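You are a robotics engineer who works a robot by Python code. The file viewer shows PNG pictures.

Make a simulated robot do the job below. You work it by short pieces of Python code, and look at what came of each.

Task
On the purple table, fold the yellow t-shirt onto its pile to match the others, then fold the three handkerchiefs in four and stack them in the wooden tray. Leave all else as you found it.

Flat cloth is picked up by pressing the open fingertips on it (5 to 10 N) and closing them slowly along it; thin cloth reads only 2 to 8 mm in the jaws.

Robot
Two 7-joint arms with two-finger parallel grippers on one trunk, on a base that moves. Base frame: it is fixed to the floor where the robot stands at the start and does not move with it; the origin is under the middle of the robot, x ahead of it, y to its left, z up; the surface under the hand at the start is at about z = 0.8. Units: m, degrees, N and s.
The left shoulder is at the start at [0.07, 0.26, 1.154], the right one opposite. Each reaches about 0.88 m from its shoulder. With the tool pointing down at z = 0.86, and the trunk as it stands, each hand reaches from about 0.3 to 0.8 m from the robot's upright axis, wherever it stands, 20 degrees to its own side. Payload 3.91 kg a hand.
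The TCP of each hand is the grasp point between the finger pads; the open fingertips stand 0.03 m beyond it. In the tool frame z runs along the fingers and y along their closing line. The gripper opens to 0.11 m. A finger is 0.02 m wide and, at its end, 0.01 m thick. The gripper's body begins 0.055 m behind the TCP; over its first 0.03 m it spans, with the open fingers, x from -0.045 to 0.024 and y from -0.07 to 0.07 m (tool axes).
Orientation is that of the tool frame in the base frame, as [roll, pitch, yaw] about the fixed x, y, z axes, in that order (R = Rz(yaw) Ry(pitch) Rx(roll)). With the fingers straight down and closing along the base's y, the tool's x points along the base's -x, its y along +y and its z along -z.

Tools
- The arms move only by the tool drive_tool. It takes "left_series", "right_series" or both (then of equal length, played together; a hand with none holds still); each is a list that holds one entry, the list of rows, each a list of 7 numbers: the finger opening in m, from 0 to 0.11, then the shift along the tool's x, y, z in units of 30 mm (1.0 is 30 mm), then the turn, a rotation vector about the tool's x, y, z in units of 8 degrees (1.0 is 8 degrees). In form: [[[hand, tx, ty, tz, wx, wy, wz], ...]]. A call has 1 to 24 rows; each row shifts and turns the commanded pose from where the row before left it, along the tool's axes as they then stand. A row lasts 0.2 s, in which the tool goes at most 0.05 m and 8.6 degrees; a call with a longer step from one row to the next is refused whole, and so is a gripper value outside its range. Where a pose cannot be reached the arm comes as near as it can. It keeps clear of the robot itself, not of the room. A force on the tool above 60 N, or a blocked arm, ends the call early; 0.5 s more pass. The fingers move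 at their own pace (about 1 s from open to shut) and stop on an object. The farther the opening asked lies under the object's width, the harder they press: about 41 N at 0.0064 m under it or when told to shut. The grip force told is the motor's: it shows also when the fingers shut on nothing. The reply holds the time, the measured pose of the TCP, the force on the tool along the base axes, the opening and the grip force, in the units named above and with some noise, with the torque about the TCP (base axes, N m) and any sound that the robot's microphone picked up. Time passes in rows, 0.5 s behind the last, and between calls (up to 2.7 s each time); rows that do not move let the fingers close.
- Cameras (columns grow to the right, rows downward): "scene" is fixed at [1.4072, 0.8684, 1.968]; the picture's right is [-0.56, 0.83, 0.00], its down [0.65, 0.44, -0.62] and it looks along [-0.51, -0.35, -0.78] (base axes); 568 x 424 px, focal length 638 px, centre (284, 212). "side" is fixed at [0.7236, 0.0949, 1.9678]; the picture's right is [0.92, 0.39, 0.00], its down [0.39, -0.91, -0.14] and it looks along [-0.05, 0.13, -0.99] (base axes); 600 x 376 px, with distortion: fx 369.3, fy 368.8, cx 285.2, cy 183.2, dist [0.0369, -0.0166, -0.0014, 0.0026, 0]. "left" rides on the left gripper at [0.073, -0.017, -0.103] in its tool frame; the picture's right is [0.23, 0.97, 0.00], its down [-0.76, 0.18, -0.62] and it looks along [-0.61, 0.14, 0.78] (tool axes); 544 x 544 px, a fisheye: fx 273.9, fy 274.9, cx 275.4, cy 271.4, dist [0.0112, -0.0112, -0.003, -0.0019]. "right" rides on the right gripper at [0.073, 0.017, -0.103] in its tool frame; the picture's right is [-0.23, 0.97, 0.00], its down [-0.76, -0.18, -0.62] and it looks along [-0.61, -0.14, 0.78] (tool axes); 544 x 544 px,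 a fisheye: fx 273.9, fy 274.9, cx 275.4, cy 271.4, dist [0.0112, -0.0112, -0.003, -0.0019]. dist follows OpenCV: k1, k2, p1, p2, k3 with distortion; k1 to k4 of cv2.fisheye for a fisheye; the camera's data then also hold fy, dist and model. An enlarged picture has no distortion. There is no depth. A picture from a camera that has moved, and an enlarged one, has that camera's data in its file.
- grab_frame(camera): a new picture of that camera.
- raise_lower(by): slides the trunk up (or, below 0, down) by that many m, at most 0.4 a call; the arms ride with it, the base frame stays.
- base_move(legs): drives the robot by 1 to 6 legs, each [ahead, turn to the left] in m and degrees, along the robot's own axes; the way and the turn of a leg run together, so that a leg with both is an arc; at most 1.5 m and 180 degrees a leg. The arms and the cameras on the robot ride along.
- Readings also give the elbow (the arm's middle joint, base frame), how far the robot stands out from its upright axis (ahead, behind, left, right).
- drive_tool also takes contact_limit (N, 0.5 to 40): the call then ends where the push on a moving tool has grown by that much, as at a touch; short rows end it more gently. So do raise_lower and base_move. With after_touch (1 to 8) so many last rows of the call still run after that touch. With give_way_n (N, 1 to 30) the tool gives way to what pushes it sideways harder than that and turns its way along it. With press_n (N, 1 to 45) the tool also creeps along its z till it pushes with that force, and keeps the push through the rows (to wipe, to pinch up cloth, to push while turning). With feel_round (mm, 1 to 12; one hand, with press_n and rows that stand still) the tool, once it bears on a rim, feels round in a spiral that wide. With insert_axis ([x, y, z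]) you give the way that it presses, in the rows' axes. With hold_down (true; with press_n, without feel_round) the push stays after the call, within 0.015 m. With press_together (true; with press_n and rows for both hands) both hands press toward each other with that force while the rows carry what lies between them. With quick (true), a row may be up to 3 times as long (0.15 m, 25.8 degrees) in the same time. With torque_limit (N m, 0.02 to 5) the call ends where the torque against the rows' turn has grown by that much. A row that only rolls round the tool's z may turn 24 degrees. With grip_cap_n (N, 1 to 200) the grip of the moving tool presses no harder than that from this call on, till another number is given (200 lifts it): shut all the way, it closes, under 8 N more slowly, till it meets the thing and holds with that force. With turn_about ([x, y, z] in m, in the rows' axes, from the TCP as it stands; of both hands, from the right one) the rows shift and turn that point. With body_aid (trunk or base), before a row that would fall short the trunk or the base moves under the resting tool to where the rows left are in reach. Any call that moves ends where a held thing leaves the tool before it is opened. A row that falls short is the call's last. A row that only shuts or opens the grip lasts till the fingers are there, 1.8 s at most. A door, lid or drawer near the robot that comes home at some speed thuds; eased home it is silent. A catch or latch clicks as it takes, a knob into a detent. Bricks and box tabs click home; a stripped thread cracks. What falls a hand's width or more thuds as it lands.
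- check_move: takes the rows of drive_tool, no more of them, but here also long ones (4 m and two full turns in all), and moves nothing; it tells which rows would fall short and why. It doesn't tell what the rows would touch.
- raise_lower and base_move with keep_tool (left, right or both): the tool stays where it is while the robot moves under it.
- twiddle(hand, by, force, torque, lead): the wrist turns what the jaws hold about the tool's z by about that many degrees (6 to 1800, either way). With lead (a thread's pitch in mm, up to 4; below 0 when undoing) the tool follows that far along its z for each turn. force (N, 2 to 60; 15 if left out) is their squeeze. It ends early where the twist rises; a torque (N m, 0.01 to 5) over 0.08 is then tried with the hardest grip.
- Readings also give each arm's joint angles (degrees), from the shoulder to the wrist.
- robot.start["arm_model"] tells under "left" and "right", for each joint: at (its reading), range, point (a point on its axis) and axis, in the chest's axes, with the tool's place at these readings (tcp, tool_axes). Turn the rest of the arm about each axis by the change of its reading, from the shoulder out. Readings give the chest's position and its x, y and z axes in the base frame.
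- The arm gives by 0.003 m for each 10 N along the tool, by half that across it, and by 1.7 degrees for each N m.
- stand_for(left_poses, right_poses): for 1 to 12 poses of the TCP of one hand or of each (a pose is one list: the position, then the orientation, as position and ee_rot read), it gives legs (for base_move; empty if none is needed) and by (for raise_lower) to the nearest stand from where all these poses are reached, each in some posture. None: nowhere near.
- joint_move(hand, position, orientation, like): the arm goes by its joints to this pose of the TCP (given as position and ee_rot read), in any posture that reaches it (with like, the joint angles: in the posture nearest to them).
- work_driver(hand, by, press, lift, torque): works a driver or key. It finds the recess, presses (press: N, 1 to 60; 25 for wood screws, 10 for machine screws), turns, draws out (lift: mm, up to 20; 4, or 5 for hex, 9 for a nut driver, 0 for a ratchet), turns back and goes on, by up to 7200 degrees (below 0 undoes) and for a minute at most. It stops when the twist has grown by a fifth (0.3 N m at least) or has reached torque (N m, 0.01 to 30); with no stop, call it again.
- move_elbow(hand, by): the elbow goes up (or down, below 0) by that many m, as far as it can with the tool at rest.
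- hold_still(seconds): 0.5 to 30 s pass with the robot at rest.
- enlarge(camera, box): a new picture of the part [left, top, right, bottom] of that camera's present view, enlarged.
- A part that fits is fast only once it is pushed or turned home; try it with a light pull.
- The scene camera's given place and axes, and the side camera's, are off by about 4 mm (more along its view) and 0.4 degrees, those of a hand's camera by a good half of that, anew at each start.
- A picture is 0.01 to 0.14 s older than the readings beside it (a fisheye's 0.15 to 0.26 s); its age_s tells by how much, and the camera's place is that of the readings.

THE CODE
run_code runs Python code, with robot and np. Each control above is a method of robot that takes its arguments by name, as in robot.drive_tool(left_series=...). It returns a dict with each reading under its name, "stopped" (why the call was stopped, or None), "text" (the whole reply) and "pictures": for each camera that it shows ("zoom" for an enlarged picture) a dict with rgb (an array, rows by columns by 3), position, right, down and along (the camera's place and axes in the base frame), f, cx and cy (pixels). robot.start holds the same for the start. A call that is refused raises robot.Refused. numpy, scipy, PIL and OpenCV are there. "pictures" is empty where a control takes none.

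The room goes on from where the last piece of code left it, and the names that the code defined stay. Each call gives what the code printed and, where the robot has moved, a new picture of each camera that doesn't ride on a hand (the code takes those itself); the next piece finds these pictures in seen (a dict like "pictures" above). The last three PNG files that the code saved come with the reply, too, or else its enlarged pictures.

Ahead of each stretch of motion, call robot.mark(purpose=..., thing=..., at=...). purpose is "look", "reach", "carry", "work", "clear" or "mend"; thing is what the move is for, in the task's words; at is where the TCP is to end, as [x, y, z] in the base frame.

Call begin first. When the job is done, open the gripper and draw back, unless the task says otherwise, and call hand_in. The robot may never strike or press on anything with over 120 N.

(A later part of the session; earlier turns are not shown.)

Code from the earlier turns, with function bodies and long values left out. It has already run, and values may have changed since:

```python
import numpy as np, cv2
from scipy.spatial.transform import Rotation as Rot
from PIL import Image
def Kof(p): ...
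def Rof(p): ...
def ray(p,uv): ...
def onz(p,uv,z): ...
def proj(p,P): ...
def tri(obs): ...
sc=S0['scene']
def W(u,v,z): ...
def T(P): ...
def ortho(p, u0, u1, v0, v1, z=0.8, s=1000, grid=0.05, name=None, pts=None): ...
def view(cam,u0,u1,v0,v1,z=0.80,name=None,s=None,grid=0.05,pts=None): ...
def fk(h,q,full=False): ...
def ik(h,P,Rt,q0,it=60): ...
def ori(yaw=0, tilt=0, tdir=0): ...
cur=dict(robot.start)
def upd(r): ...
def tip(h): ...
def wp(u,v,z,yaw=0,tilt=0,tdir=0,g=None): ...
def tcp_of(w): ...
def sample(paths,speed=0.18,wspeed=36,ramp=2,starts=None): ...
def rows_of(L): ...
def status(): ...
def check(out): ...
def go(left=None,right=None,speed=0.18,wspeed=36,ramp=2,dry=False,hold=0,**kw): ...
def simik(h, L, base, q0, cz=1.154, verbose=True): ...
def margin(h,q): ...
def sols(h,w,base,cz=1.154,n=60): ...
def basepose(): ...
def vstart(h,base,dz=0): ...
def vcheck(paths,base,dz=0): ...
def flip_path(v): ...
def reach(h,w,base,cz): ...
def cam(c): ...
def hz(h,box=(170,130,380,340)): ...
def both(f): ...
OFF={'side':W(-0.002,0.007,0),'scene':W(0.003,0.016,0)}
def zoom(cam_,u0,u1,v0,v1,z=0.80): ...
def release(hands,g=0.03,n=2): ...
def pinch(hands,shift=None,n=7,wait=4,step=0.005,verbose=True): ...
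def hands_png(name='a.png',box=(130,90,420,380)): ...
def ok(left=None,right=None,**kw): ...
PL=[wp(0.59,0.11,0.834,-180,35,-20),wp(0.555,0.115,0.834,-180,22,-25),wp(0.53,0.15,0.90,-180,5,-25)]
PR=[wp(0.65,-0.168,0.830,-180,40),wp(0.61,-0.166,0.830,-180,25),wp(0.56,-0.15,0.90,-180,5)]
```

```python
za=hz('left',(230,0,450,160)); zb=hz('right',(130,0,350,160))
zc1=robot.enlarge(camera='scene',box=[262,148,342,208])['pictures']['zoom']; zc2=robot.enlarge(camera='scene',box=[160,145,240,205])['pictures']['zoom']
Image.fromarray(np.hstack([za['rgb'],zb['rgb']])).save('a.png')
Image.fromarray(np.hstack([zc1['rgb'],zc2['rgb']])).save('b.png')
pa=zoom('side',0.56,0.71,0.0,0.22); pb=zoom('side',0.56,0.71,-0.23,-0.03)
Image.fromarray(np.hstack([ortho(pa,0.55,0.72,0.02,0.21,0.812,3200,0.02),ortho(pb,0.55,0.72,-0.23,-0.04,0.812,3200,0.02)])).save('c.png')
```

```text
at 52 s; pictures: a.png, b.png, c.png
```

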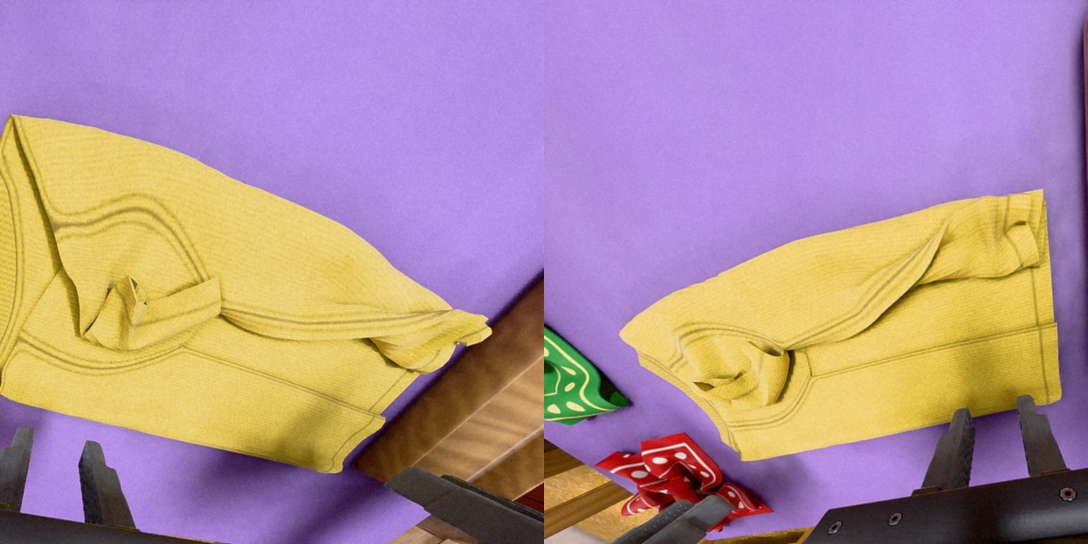

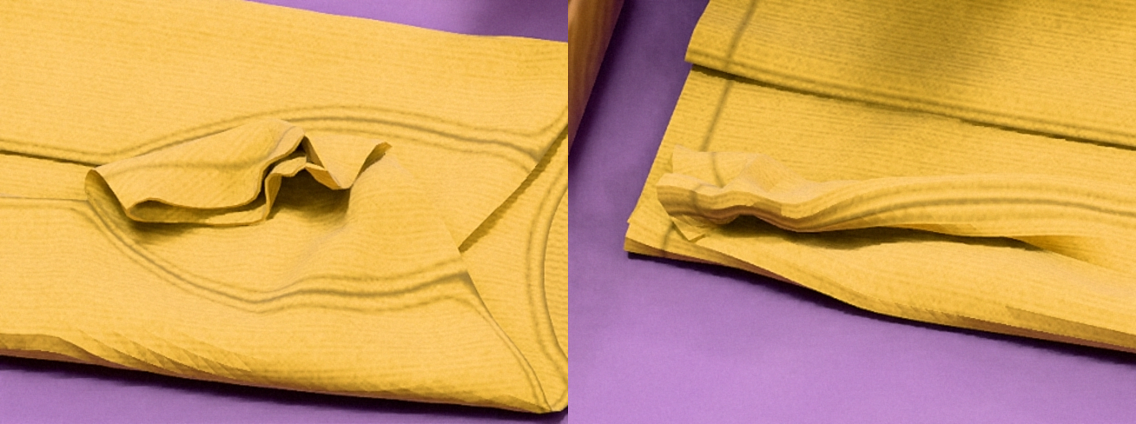

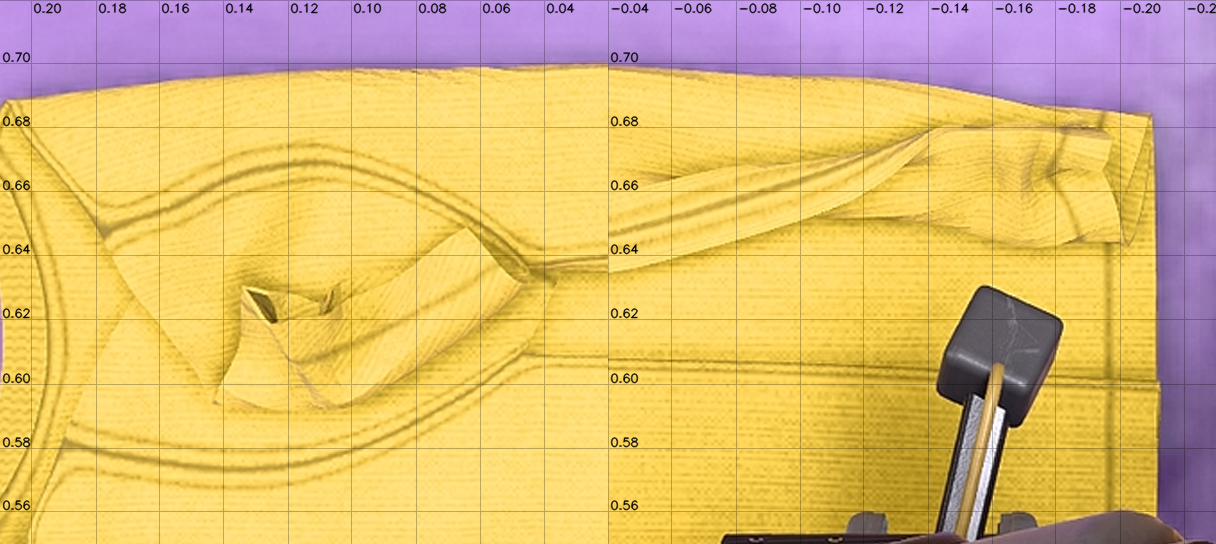

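```python
for p_ in (zc1,zc2): 
    if 'fix' not in p_: p_['position']=np.array(p_['position'])+OFF['scene']; p_['fix']=1
def sp(p,u,v,z): return (p,tuple(proj(p,W(u,v,z))[0]))
def show(n,obs):
    X,e=tri(obs); print(n,T(X),e)
show('sleeve cuff corner',[sp(pa,0.649,0.064,0.812),(zc1,(129,218)),(za,(217,278))])
show('sleeve tip',[sp(pa,0.629,0.133,0.812),(zc1,(302,135)),(za,(122,280))])
show('sleeve top bend',[sp(pa,0.594,0.142,0.812),(zc1,(390,145)),(za,(85,344))])
show('armhole at shoulder',[sp(pa,0.647,0.177,0.812),(zc1,(466,272)),(za,(56,230))])
show('hem lip corner',[sp(pb,0.677,-0.197,0.812),(zc2,(92,180)),(zb,(489,227))])
show('hem z bend',[sp(pb,0.644,-0.202,0.812),(zc2,(106,148)),(zb,(497,264))])
show('hem fold corner',[sp(pb,0.683,-0.209,0.812),(zc2,(58,250)),(zb,(499,190))])
show('near flap corner',[sp(pb,0.601,-0.212,0.812),(zc2,(117,60)),(zb,(513,323)),(za,(385,418))])
```

```text
sleeve cuff corner [0.6497 0.061  0.8252] [0.0002, 0.0026, 0.0025]
sleeve tip [0.6286 0.1237 0.8494] [0.0029, 0.0066, 0.0073]
sleeve top bend [0.5915 0.1409 0.8144] [0.0027, 0.0024, 0.0039]
armhole at shoulder [0.6465 0.1767 0.8163] [0.0012, 0.0014, 0.0003]
hem lip corner [ 0.6705 -0.1986  0.8178] [0.0068, 0.0017, 0.0057]
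hem z bend [ 0.6439 -0.2035  0.8074] [0.0014, 0.0011, 0.0024]
hem fold corner [ 0.6848 -0.2102  0.799 ] [0.0022, 0.0022, 0.0034]
near flap corner [ 0.5994 -0.2137  0.8062] [0.0019, 0.0025, 0.0026, 0.0021]
at 52 s; pictures: none, as the robot has not moved
```

```python
robot.mark(purpose='mend',thing='yellow t-shirt',at=list(W(0.54,0.098,0.85)))
PL=[wp(0.63,0.11,0.885,-180,0,g=0.036),wp(0.675,0.098,0.85,-180,0),wp(0.672,0.098,0.824,-180,0)]
PR=[wp(0.65,-0.168,0.875,-180,0,g=0.02),wp(0.703,-0.175,0.84,-180,0),wp(0.70,-0.175,0.813,-180,0)]
PL2=[wp(0.62,0.098,0.821,-180,0),wp(0.545,0.098,0.820,-180,0),wp(0.525,0.11,0.87,-180,0)]
PR2=[wp(0.66,-0.175,0.812,-180,0),wp(0.605,-0.175,0.811,-180,0),wp(0.58,-0.16,0.87,-180,0)]
if ok(PL+PL2,PR+PR2,speed=0.12):
    go(left=PL,right=PR,speed=0.16); go(left=PL2,right=PR2,speed=0.08); status()
    Image.fromarray(np.hstack([cam('left')['rgb'],cam('right')['rgb']])).save('a.png')
    view('side',0.48,0.80,-0.26,0.28,z=0.81,name='b.png',s=2000,grid=0.02)
    Image.fromarray(robot.enlarge(camera='scene',box=[150,90,370,230])['pictures']['zoom']['rgb']).save('c.png')
```

```text
19 rows; every row is in reach
left tip [0.5252 0.1102 0.8705] z [ 0.  0. -1.] x [ 1.  0. -0.] gap 0.0356 gf 0.1 F [0.4, -0.4, 0.0] q [88.2, 17.3, -114.8, 126.9, -70.4, -16.2, 16.8] elb [0.6  0.31 1.25]
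right tip [ 0.5803 -0.159   0.8702] z [-0. -0. -1.] x [ 1.  0. -0.] gap 0.0196 gf 0.0 F [-0.1, 0.1, -0.2] q [92.7, 15.1, -119.1, 115.8, -63.1, -9.4, 8.0] elb [ 0.61 -0.36  1.28]
t 58.0 base uv [ 0.1664 -0.0339] hd 0.3000000000000007 chest z 1.2732 stopped None
at 58 s; pictures: scene, side, a.png, b.png, c.png
```

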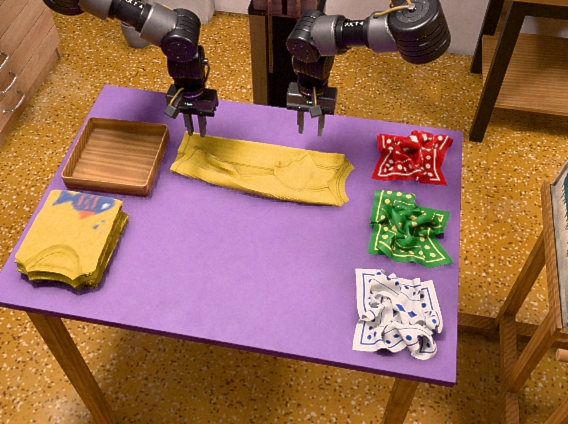

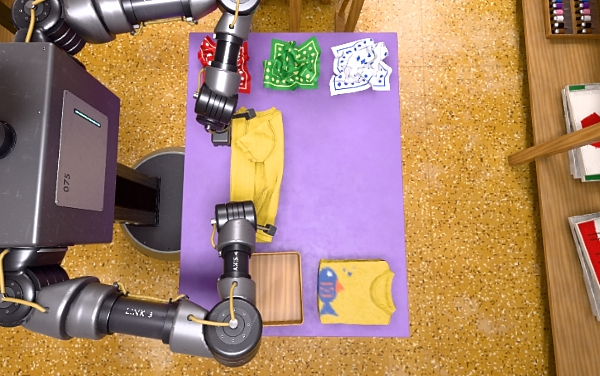

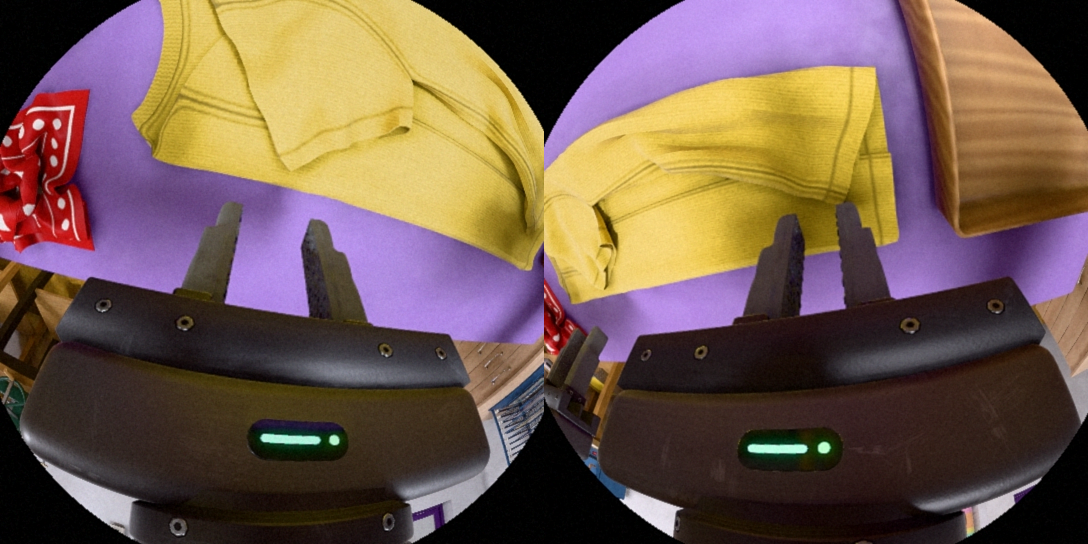

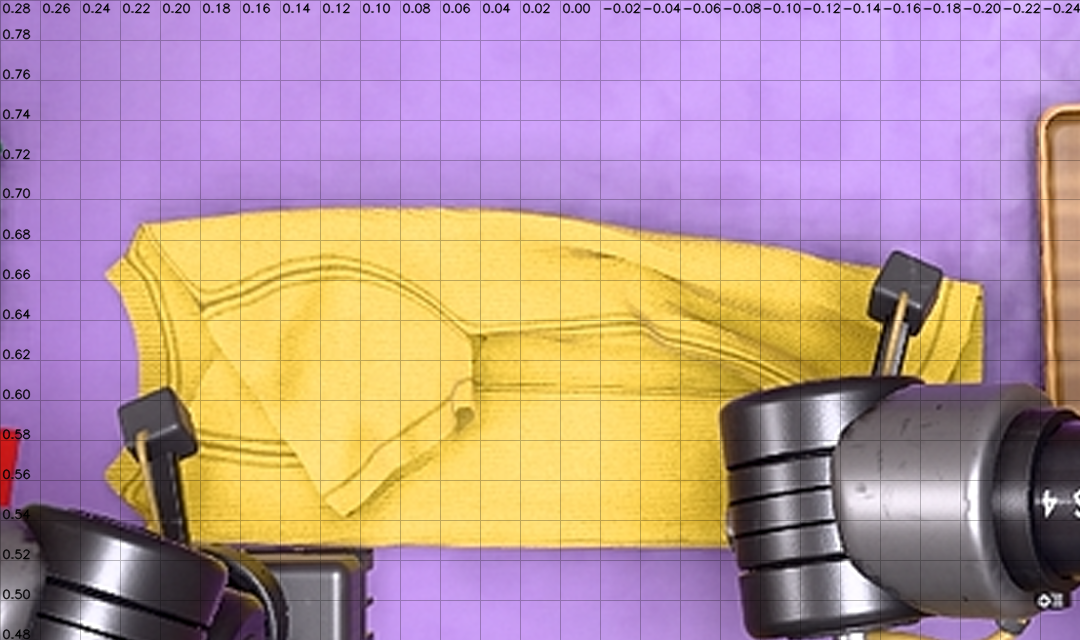

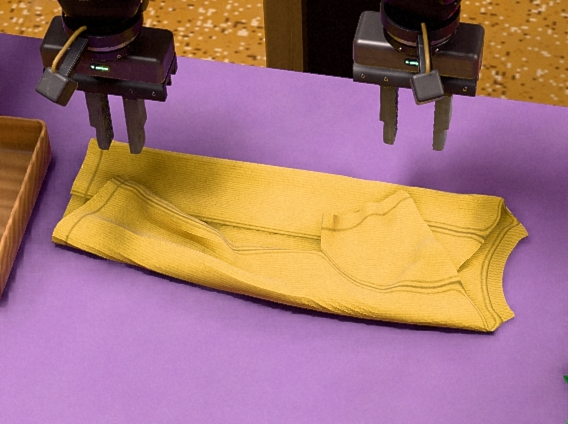

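```python
def wpR(u,v,z,R,g=None): return (np.array([u,v,z],float),R,g)
def lean(R,tilt,tdir):
    ax=np.array([np.sin(np.radians(tdir)),-np.cos(np.radians(tdir)),0]); return Rot.from_rotvec(ax*np.radians(tilt)).as_matrix()@R
for hd in (-10,-15,-20):
    B=(0.166,-0.034,hd); print('heading',hd)
    L=[wp(0.588,-0.18,0.87,-180),wp(0.588,-0.18,0.805,-180),wp(0.588,0.0,0.99,-180,25,-90),wp(0.588,0.16,0.84,-180,45,-90),wp(0.675,0.02,0.805,-180,15,180)]
    simik('left',L,B,cur['left_joint angles'],1.273)
    simik('right',[wp(0.545,0.02,0.86,-180,15,0),wp(0.545,0.02,0.805,-180,15,0)],B,cur['right_joint angles'],1.273)
print('far legs',T(onz(sc,(40,317),0.70)),T(onz(sc,(405,382),0.70)))
Image.fromarray(hz('right',(130,0,420,260))['rgb']).save('a.png')
ortho(cam('right'),0.50,0.72,-0.26,0.0,z=0.808,s=3500,grid=0.02,name='b.png')
```

```text
heading -10
left [ 0.588 -0.18   0.87 ] [  87.  -12. -110.   83.  -71.   -0.   16.] err 0.000 0.0 elb [0.62 0.04 1.24]
left [ 0.588 -0.18   0.805] [  80.  -14. -115.   75.  -66.   -3.   11.] err 0.000 0.0 elb [0.61 0.03 1.2 ]
left [0.588 0.    0.99 ] [  95.   37. -101.  132.  -57.   -8.   13.] err 0.000 0.0 elb [0.63 0.35 1.3 ]
left [0.588 0.16  0.84 ] [  63.   69. -106.  114.  -22.    8.  -47.] err 0.000 0.0 elb [0.48 0.52 1.19]
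left [0.675 0.02  0.805] [  80.   14. -111.   75.  -69.   11.  -18.] err 0.000 0.0 elb [0.65 0.21 1.2 ]
right [0.545 0.02  0.86 ] [  80.  -21. -108.   96.  -81.  -25.   18.] err 0.004 1.0 elb [ 0.55 -0.2   1.21]
right [0.545 0.02  0.805] [  71.  -21. -109.   87.  -80.  -32.   11.] err 0.000 0.0 elb [ 0.53 -0.2   1.15]
heading -15
left [ 0.588 -0.18   0.87 ] [  87.   -6. -110.   89.  -71.   -2.   21.] err 0.000 0.0 elb [0.64 0.03 1.25]
left [ 0.588 -0.18   0.805] [  81.   -8. -115.   82.  -66.   -6.   15.] err 0.000 0.0 elb [0.63 0.03 1.2 ]
left [0.588 0.    0.99 ] [  96.   43. -102.  137.  -57.  -11.   16.] err 0.000 0.0 elb [0.65 0.35 1.3 ]
left [0.588 0.16  0.84 ] [  61.   76. -109.  117.  -17.    7.  -48.] err 0.000 0.0 elb [0.49 0.52 1.21]
left [0.675 0.02  0.805] [  80.   22. -111.   83.  -68.    8.  -14.] err 0.000 0.0 elb [0.67 0.22 1.2 ]
right [0.545 0.02  0.86 ] [  76.  -21. -104.   93.  -81.  -28.    9.] err 0.014 3.2 elb [ 0.53 -0.23  1.19]
right [0.545 0.02  0.805] [  66.  -21. -104.   84.  -81.  -37.   -0.] err 0.008 1.9 elb [ 0.51 -0.23  1.13]
heading -20
left [ 0.588 -0.18   0.87 ] [  88.   -1. -110.   95.  -71.   -4.   25.] err 0.000 0.0 elb [0.66 0.03 1.25]
left [ 0.588 -0.18   0.805] [  81.   -2. -114.   88.  -66.   -8.   20.] err 0.000 0.0 elb [0.65 0.02 1.2 ]
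left [0.588 0.    0.99 ] [  98.   49. -106.  142.  -56.  -13.   19.] err 0.000 0.0 elb [0.67 0.34 1.3 ]
left [0.588 0.16  0.84 ] [  62.   82. -116.  119.  -11.    7.  -49.] err 0.000 0.0 elb [0.51 0.51 1.22]
left [0.675 0.02  0.805] [  81.   29. -114.   89.  -64.    7.   -9.] err 0.000 0.0 elb [0.69 0.22 1.21]
right [0.545 0.02  0.86 ] [  73.  -21. -101.   91.  -80.  -31.    0.] err 0.025 5.5 elb [ 0.5  -0.26  1.17]
right [0.545 0.02  0.805] [ 61. -21. -99.  81. -80. -42. -11.] err 0.017 4.0 elb [ 0.48 -0.25  1.1 ]
far legs [[ 1.048  -0.4227  0.7   ]] [[1.0454 0.3926 0.7   ]]
at 58 s; pictures: a.png, b.png
```

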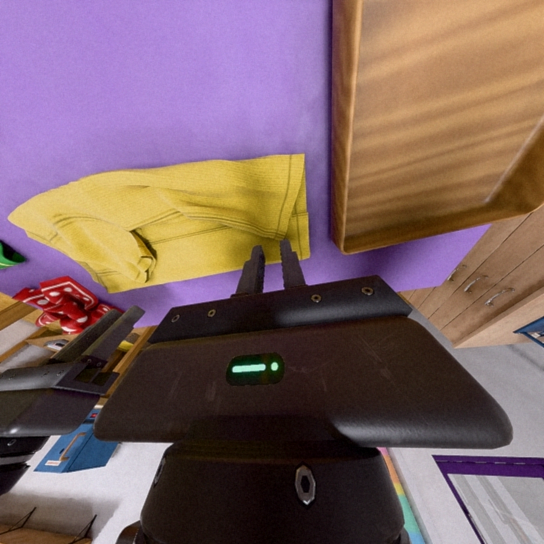

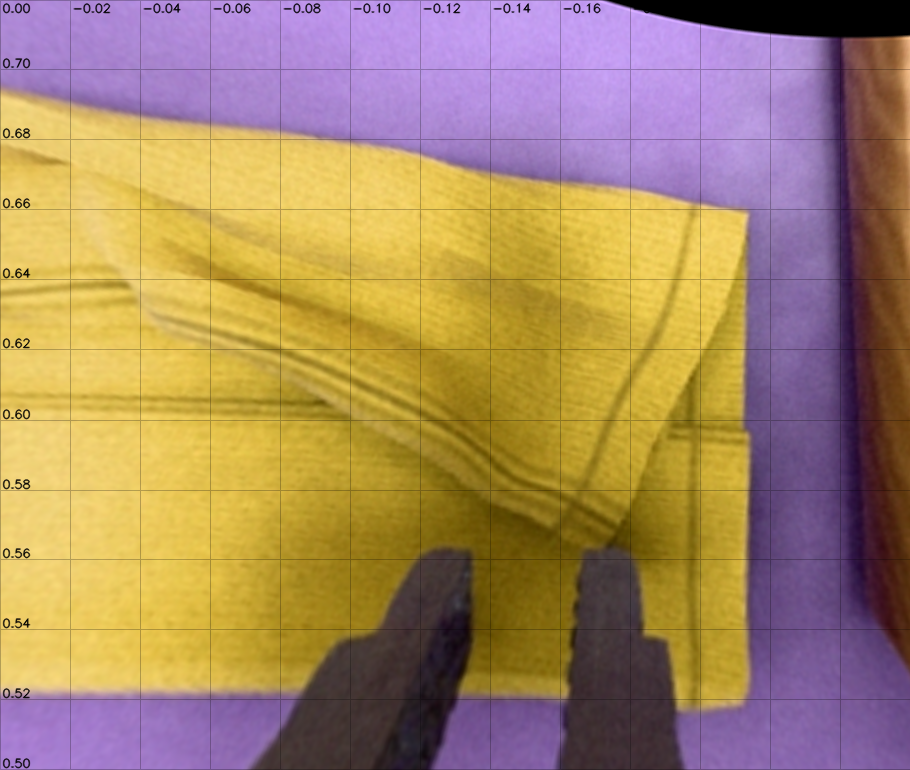

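```python
robot.mark(purpose='reach',thing='yellow t-shirt',at=list(W(0.589,-0.18,0.836)))
r=upd(robot.base_move(legs=[[0,-7.5]])); print(r['stopped'])
PL=[wp(0.56,-0.06,0.89,-180,0,g=0.055),wp(0.589,-0.178,0.85,-180,0)]
PR=[wp(0.54,-0.31,0.92,-180,0,g=0.04),wp(0.53,-0.39,0.94,-180,0)]
if ok(PL,PR):
    go(left=PL,right=PR); status()
    ortho(cam('left'),0.50,0.72,-0.28,-0.02,z=0.808,s=3500,grid=0.02,name='b.png')
```

```text
None
10 rows; every row is in reach
left tip [ 0.589  -0.1792  0.8494] z [-0.  0. -1.] x [ 1. -0. -0.] gap 0.0554 gf 0.1 F [0.8, -0.4, -0.4] q [85.0, -16.4, -112.2, 76.5, -68.9, 0.2, 10.9] elb [0.6  0.04 1.23]
right tip [ 0.5303 -0.391   0.9399] z [-0. -0. -1.] x [ 1. -0. -0.] gap 0.0395 gf 0.1 F [-0.1, 0.4, -0.3] q [105.4, 45.8, -122.8, 128.1, -66.4, -4.5, -18.6] elb [ 0.44 -0.59  1.33]
t 62.1 base uv [ 0.1657 -0.0344] hd -7.300000000000001 chest z 1.2736 stopped None
at 62 s; pictures: scene, side, b.png
```

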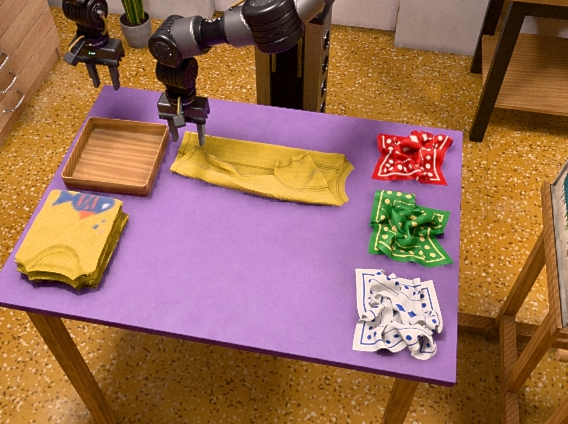

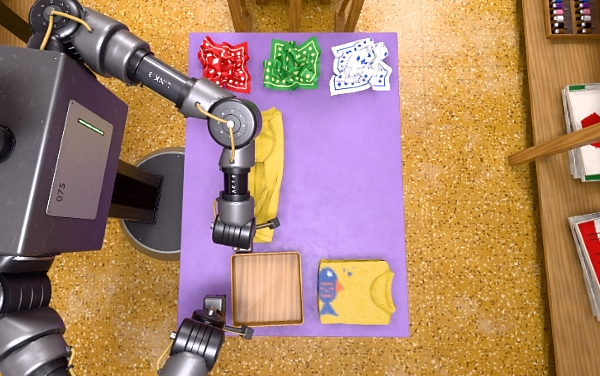

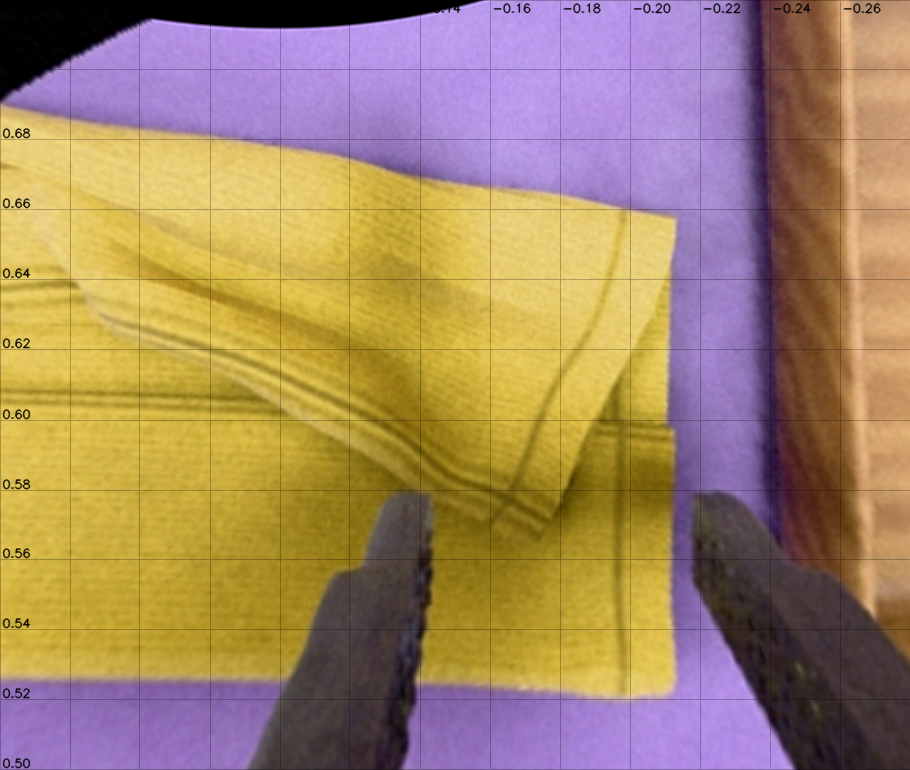

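```python
PL=[wp(0.592,-0.177,0.812,-180,3,90)]
if ok(PL):
    go(left=PL,speed=0.1)
    pinch(['left'],shift={'left':(0,0.02,0)},n=8)
    Image.fromarray(np.hstack([hz('left',(130,60,420,350))['rgb'],robot.enlarge(camera='scene',box=[150,110,260,200])['pictures']['zoom']['rgb'][:, :544].repeat(1,0).__array__()[:424].copy().__array__().repeat(1,1)[:, :].tolist() and cv2.resize(robot.enlarge(camera='scene',box=[150,110,260,200])['pictures']['zoom']['rgb'],(729,544))])).save('a.png')
```

```text
4 rows; every row is in reach
left tip [ 0.5916 -0.1584  0.8046] z [-0.    0.05 -1.  ] x [ 1.  0. -0.] gap 0.0076 gf 28.4 F [0.1, -1.6, 6.5] q [80.5, -16.4, -116.3, 72.4, -67.4, -1.2, 8.0] elb [0.59 0.04 1.2 ]
right tip [ 0.5289 -0.3911  0.9398] z [ 0. -0. -1.] x [ 1.   -0.01  0.  ] gap 0.0395 gf 0.1 F [0.0, 0.2, -0.1] q [105.4, 45.8, -122.9, 128.3, -66.4, -4.6, -18.5] elb [ 0.44 -0.59  1.33]
t 66.7 base uv [ 0.1657 -0.0344] hd -7.300000000000001 chest z 1.2735 stopped None
at 67 s; pictures: scene, side, a.png
```

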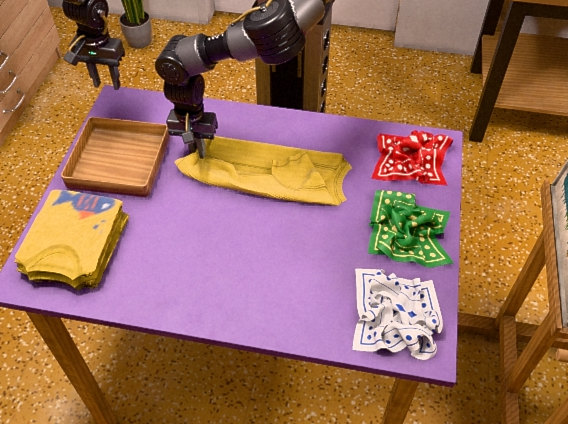

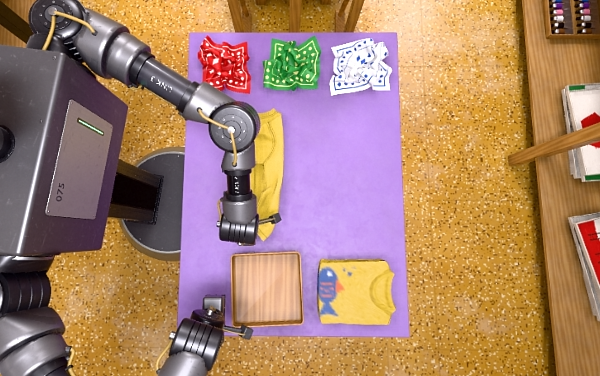

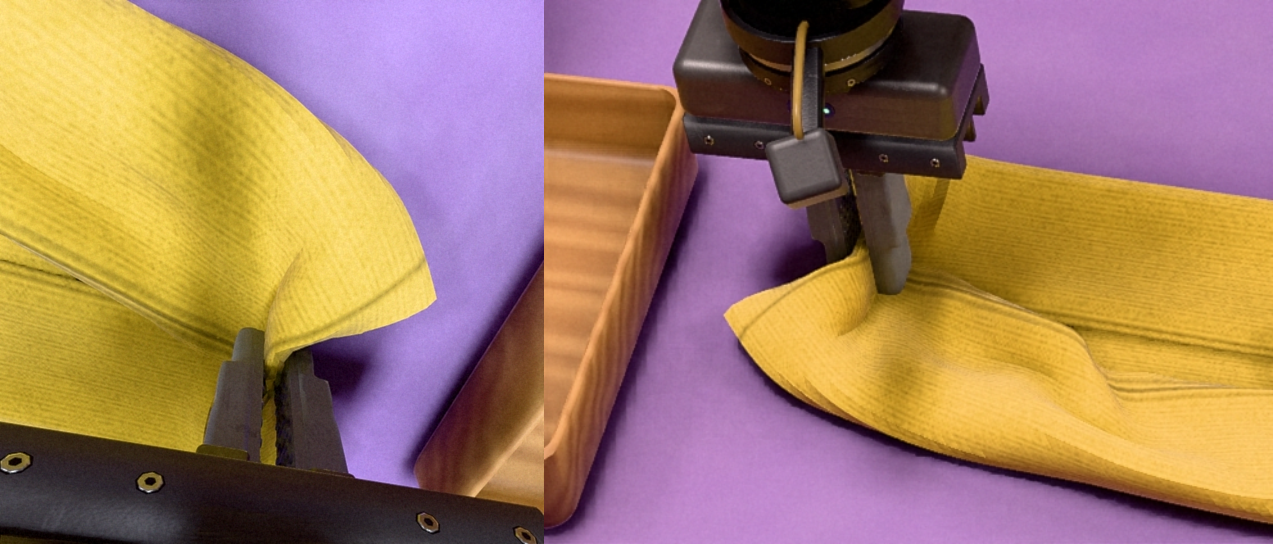

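```python
robot.mark(purpose='work',thing='yellow t-shirt',at=list(W(0.597,0.16,0.86)))
PL=[wp(0.593,-0.125,0.865,-180,6,-90),wp(0.595,-0.012,0.955,-180,25,-90),wp(0.596,0.08,0.90,-180,38,-90),wp(0.597,0.132,0.845,-180,42,-90)]
def sc_png(box,name='c.png'): Image.fromarray(robot.enlarge(camera='scene',box=list(box))['pictures']['zoom']['rgb']).save(name)
if ok(PL,speed=0.13):
    go(left=PL,speed=0.13); status()
    Image.fromarray(hz('left',(90,30,460,350))['rgb']).save('a.png')
    view('side',0.48,0.76,-0.08,0.28,z=0.812,name='b.png',s=2500,grid=0.02)
    sc_png([220,100,380,225])
```

```text
18 rows; every row is in reach
left tip [0.5978 0.1347 0.8429] z [ 0.01 -0.67 -0.75] x [ 1.   -0.    0.01] gap 0.0073 gf 27.0 F [0.3, -0.4, 0.1] q [66.2, 61.3, -104.6, 113.9, -27.5, 2.2, -42.1] elb [0.49 0.51 1.18]
right tip [ 0.5297 -0.3908  0.9397] z [-0. -0. -1.] x [ 1. -0. -0.] gap 0.0395 gf 0.1 F [0.0, 0.1, -0.1] q [105.4, 45.8, -122.9, 128.2, -66.4, -4.6, -18.6] elb [ 0.44 -0.59  1.33]
t 70.9 base uv [ 0.1657 -0.0344] hd -7.300000000000001 chest z 1.2736 stopped None
at 71 s; pictures: scene, side, a.png, b.png, c.png
```

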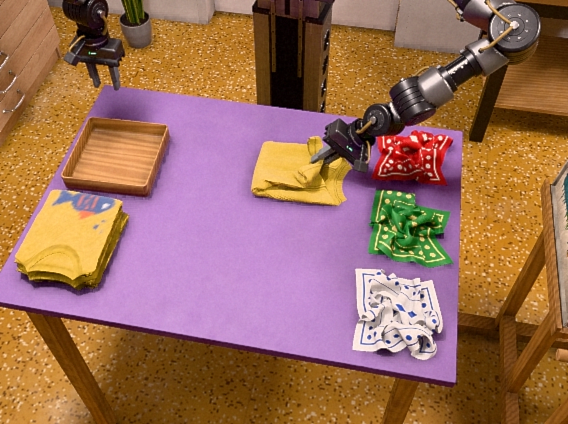

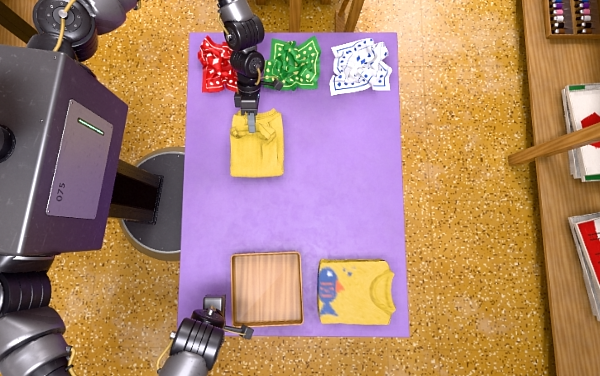

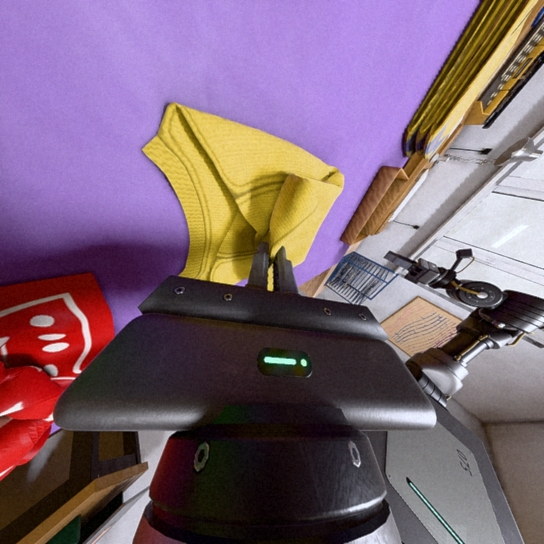

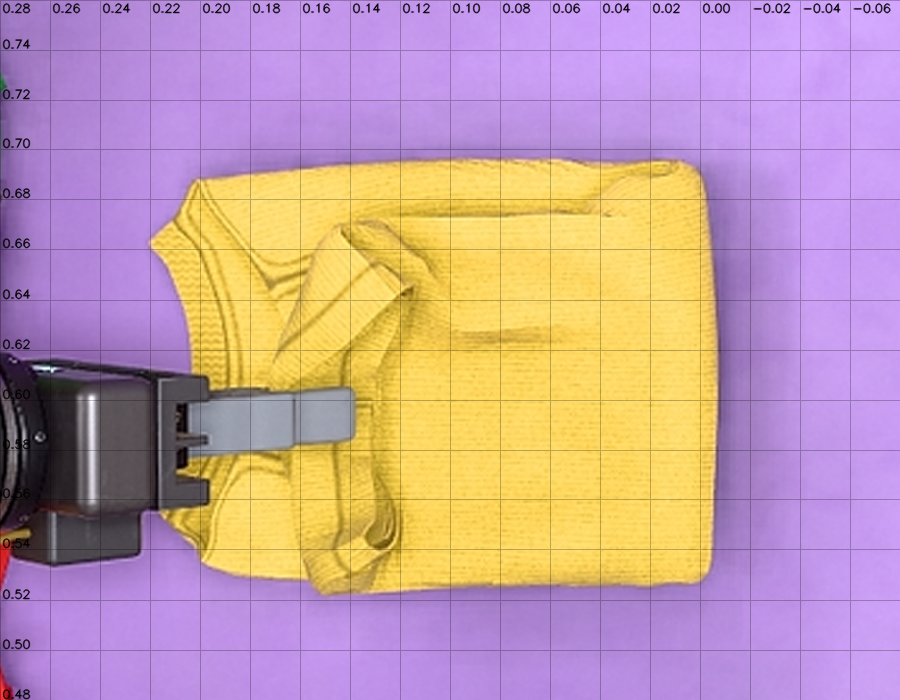

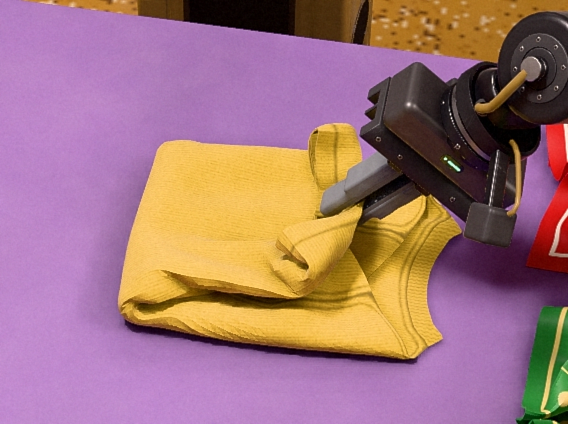

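```python
go(left=[wp(0.598,0.141,0.840,-180,42,-90)],speed=0.08,ramp=0)
robot.mark(purpose='clear',thing='yellow t-shirt',at=list(W(0.6,0.19,0.91)))
release(['left'],0.032,1)
RL4=lean(ori(-180,10,90),12,180); RR4=lean(ori(-180,10,90),8,0)
robot.mark(purpose='reach',thing='yellow t-shirt',at=list(W(0.677,0.01,0.84)))
PL=[wp(0.60,0.175,0.875,-180,38,-90),wp(0.64,0.12,0.92,-180,12,-110,g=0.045),wpR(0.683,0.004,0.865,RL4)]
PR=[wp(0.53,-0.33,0.94,-180,2,60),wp(0.53,-0.16,0.92,-180,8,60,g=0.045),wpR(0.540,0.004,0.865,RR4)]
if ok(PL,PR):
    go(left=PL,right=PR); status()
    ortho(cam('left'),0.50,0.74,-0.06,0.25,z=0.815,s=2500,grid=0.02,name='a.png')
    ortho(cam('right'),0.50,0.74,-0.06,0.25,z=0.815,s=2500,grid=0.02,name='b.png')
    sc_png([200,60,380,225])
```

```text
14 rows; every row is in reach
left tip [0.6831 0.0033 0.8648] z [-0.21  0.17 -0.96] x [ 0.98 -0.   -0.21] gap 0.0451 gf 0.2 F [0.2, 0.0, -0.1] q [90.6, -0.7, -121.7, 71.4, -72.1, 20.3, -12.6] elb [0.64 0.14 1.26]
right tip [0.5393 0.004  0.8658] z [ 0.14  0.17 -0.98] x [0.99 0.01 0.14] gap 0.0456 gf 0.0 F [0.3, 0.0, 0.1] q [87.8, -10.7, -113.7, 106.8, -60.9, -19.4, 16.3] elb [ 0.58 -0.25  1.25]
t 75.9 base uv [ 0.1657 -0.0344] hd -7.300000000000001 chest z 1.2732 stopped None
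at 76 s; pictures: scene, side, a.png, b.png, c.png
```

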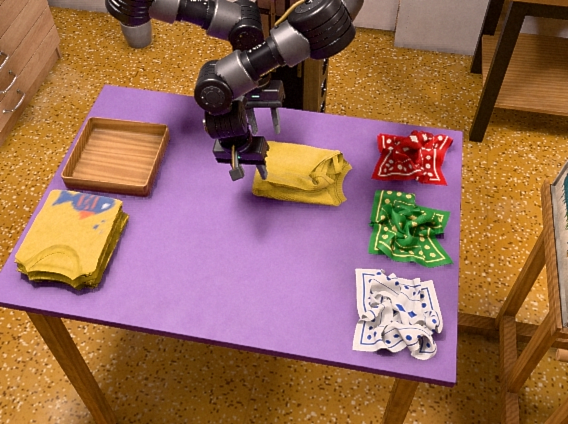

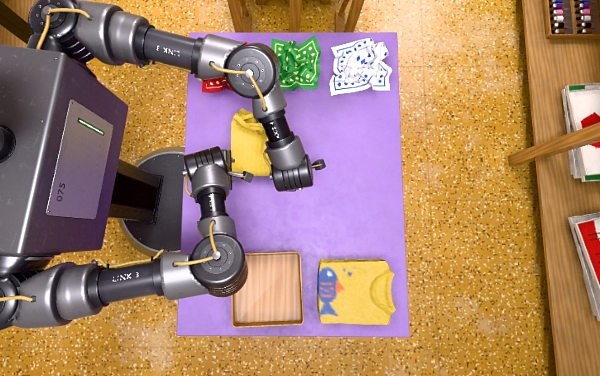

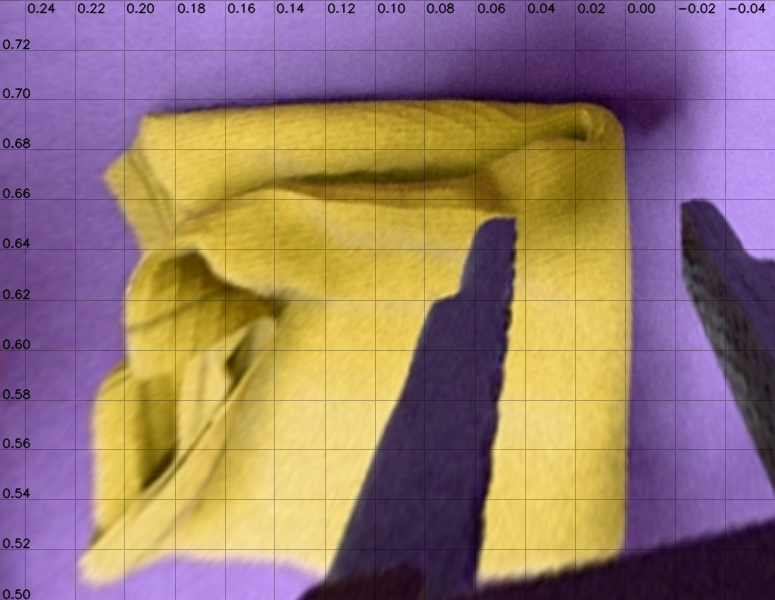

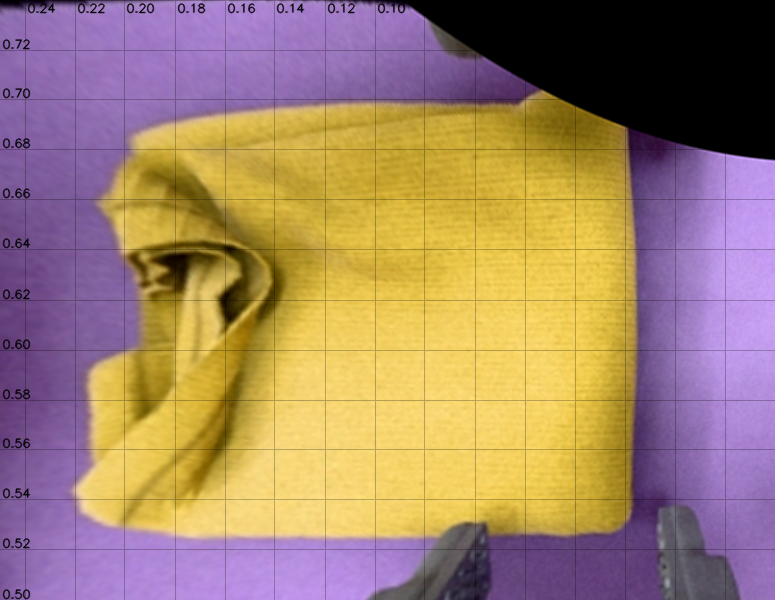

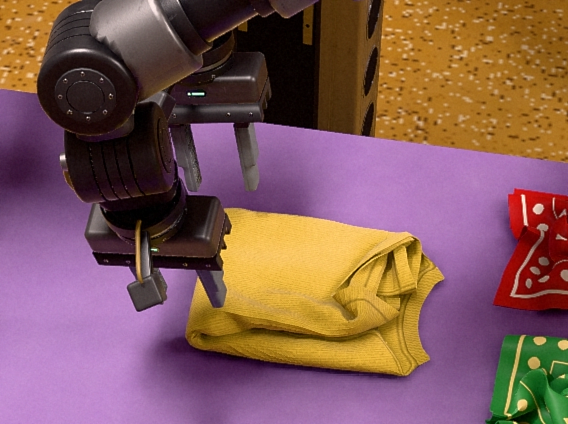

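```python
PL=[wpR(0.675,0.012,0.813,RL4)]; PR=[wpR(0.546,0.011,0.813,RR4)]
if ok(PL,PR):
    go(left=PL,right=PR,speed=0.1); status()
    pinch(['left','right'],shift={'left':(0,0.016,0),'right':(0,0.016,0)},n=7)
    hands_png(box=(130,60,420,350)); sc_png([220,100,380,225])
```

```text
4 rows; every row is in reach
left tip [0.6753 0.0125 0.8133] z [-0.21  0.17 -0.96] x [ 0.98 -0.   -0.21] gap 0.0451 gf 0.0 F [0.4, 0.1, 0.5] q [85.1, -0.6, -123.8, 68.7, -68.9, 16.8, -13.6] elb [0.63 0.14 1.22]
right tip [0.5455 0.0116 0.8133] z [ 0.14  0.18 -0.97] x [ 0.99 -0.    0.14] gap 0.0456 gf 0.1 F [0.0, 0.1, 0.3] q [81.2, -11.3, -117.7, 99.0, -56.4, -22.4, 9.2] elb [ 0.57 -0.25  1.2 ]
t 77.1 base uv [ 0.1657 -0.0344] hd -7.300000000000001 chest z 1.2732 stopped None
left tip [0.6723 0.0295 0.8065] z [-0.2   0.17 -0.96] x [ 0.98  0.01 -0.21] gap 0.0076 gf 19.5 F [-0.4, -2.3, 8.0] q [84.5, 1.9, -123.8, 71.1, -68.3, 14.9, -13.2] elb [0.64 0.16 1.22]
right tip [0.5467 0.028  0.8081] z [ 0.14  0.18 -0.97] x [ 0.99 -0.    0.14] gap 0.0073 gf 25.8 F [1.2, -1.1, 6.0] q [80.0, -13.6, -117.6, 95.4, -56.4, -21.7, 8.3] elb [ 0.57 -0.23  1.2 ]
t 80.3 base uv [ 0.1657 -0.0344] hd -7.300000000000001 chest z 1.2732 stopped None
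at 80 s; pictures: scene, side, a.png, c.png
```

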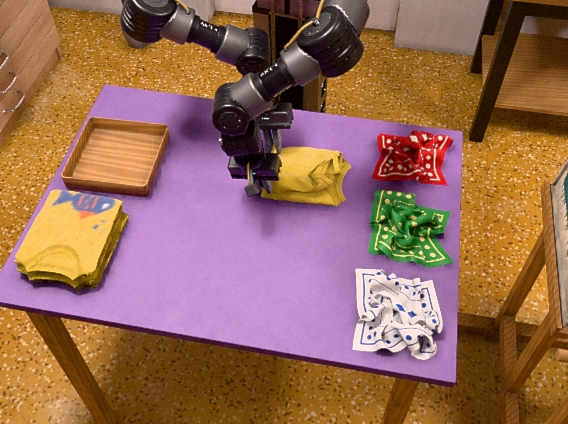

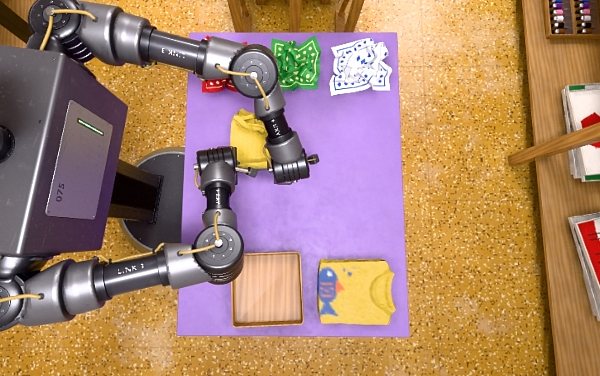

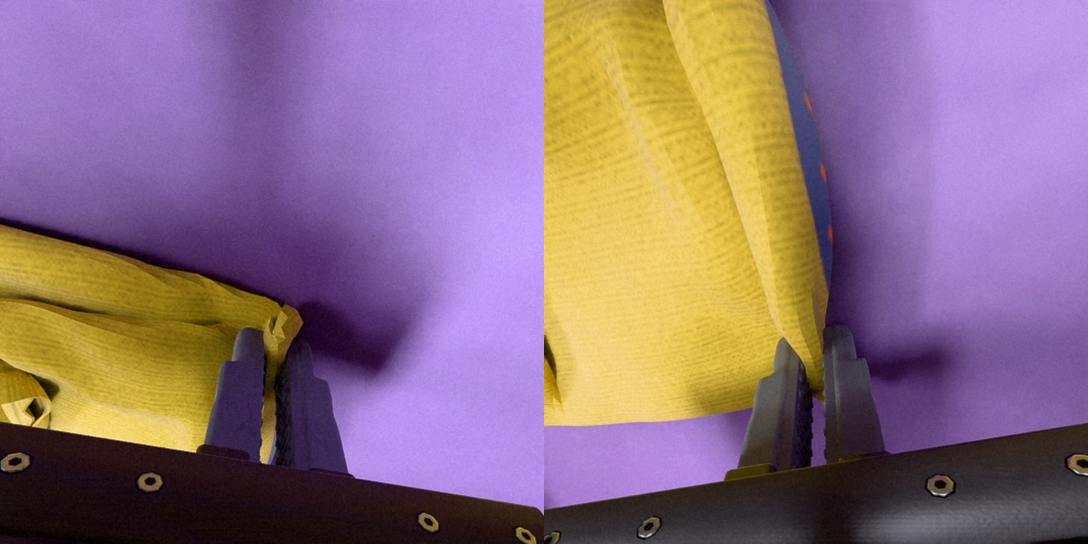

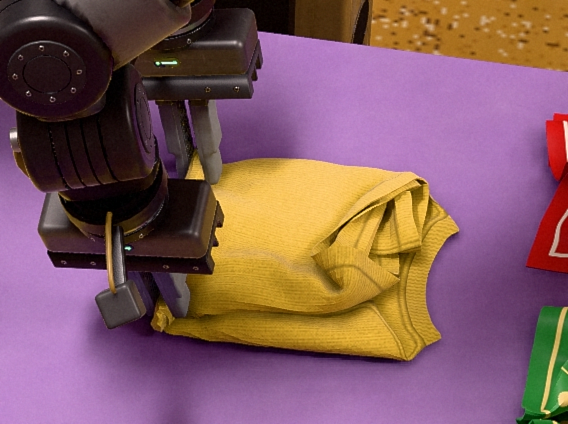

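```python
def pair(u,v,z,phi,ft,sep=0.128,ll=12,lr=8,g=None):
    d=np.array([np.cos(np.radians(phi)),np.sin(np.radians(phi)),0]); c=np.array([u,v,z])
    R=lean(ori(-180+phi),ft,phi-90)
    return (c+d*sep/2,lean(R,ll,phi+180),g),(c-d*sep/2,lean(R,lr,phi),g)
def pairs(L): 
    P=[pair(*x) for x in L]; return dict(left=[p[0] for p in P],right=[p[1] for p in P])
B4=(0.303,-0.064,-17.3)
lay=pairs([(1.035,-0.354,1.07,90,42),(0.93,-0.354,0.98,90,36),(0.825,-0.354,0.875,90,30)])
for h in('left','right'): simik(h,lay[h],B4,cur[h+'_joint angles'],1.273)
P=pairs([(0.61,0.045,0.89,0,-6),(0.62,0.04,1.02,8,0),(0.68,-0.05,1.085,50,12),(0.80,-0.17,1.095,98,25)])
robot.mark(purpose='carry',thing='yellow t-shirt',at=list(W(0.81,-0.354,0.90)))
if ok(**P,speed=0.15):
    go(**P,speed=0.15); status(); sc_png([40,40,330,260])
    Image.fromarray(np.hstack([cam('left')['rgb'],cam('right')['rgb']])).save('a.png')
```

```text
left [ 1.035 -0.29   1.07 ] [ 96.  -6. -97.  52. -66. -29.  76.] err 0.000 0.0 elb [ 0.78 -0.02  1.31]
left [ 0.93 -0.29  0.98] [ 88.  -5. -96.  71. -74. -37.  94.] err 0.000 0.0 elb [ 0.79 -0.01  1.26]
left [ 0.825 -0.29   0.875] [  77.   -8. -100.   79.  -76.  -43.  106.] err 0.000 0.0 elb [ 0.77 -0.02  1.18]
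right [ 1.035 -0.418  1.07 ] [ 110.   11. -139.   67.  -19.    7. -122.] err 0.000 0.0 elb [ 0.62 -0.49  1.38]
right [ 0.93  -0.418  0.98 ] [ 109.   19. -142.   89.  -18.   -7. -122.] err 0.000 0.0 elb [ 0.6  -0.54  1.37]
right [ 0.825 -0.418  0.875] [ 101.   24. -145.  102.  -15.  -19. -126.] err 0.000 0.0 elb [ 0.59 -0.57  1.31]
23 rows; every row is in reach
left tip [ 0.7909 -0.105   1.0922] z [ 0.44 -0.13 -0.89] x [-0.13  0.97 -0.21] gap 0.007 gf 17.8 F [0.4, -0.3, 0.2] q [108.2, 3.4, -101.9, 86.4, -72.7, -7.8, 100.9] elb [0.63 0.16 1.39]
right tip [ 0.8102 -0.2314  1.0929] z [ 0.4   0.18 -0.9 ] x [-0.13  0.98  0.14] gap 0.0067 gf 23.7 F [0.1, 0.3, -0.2] q [115.8, 19.0, -120.1, 89.2, -48.5, 7.9, -119.1] elb [ 0.52 -0.44  1.42]
t 85.4 base uv [ 0.1657 -0.0344] hd -7.300000000000001 chest z 1.2742 stopped None
at 86 s; pictures: scene, side, c.png, a.png
```

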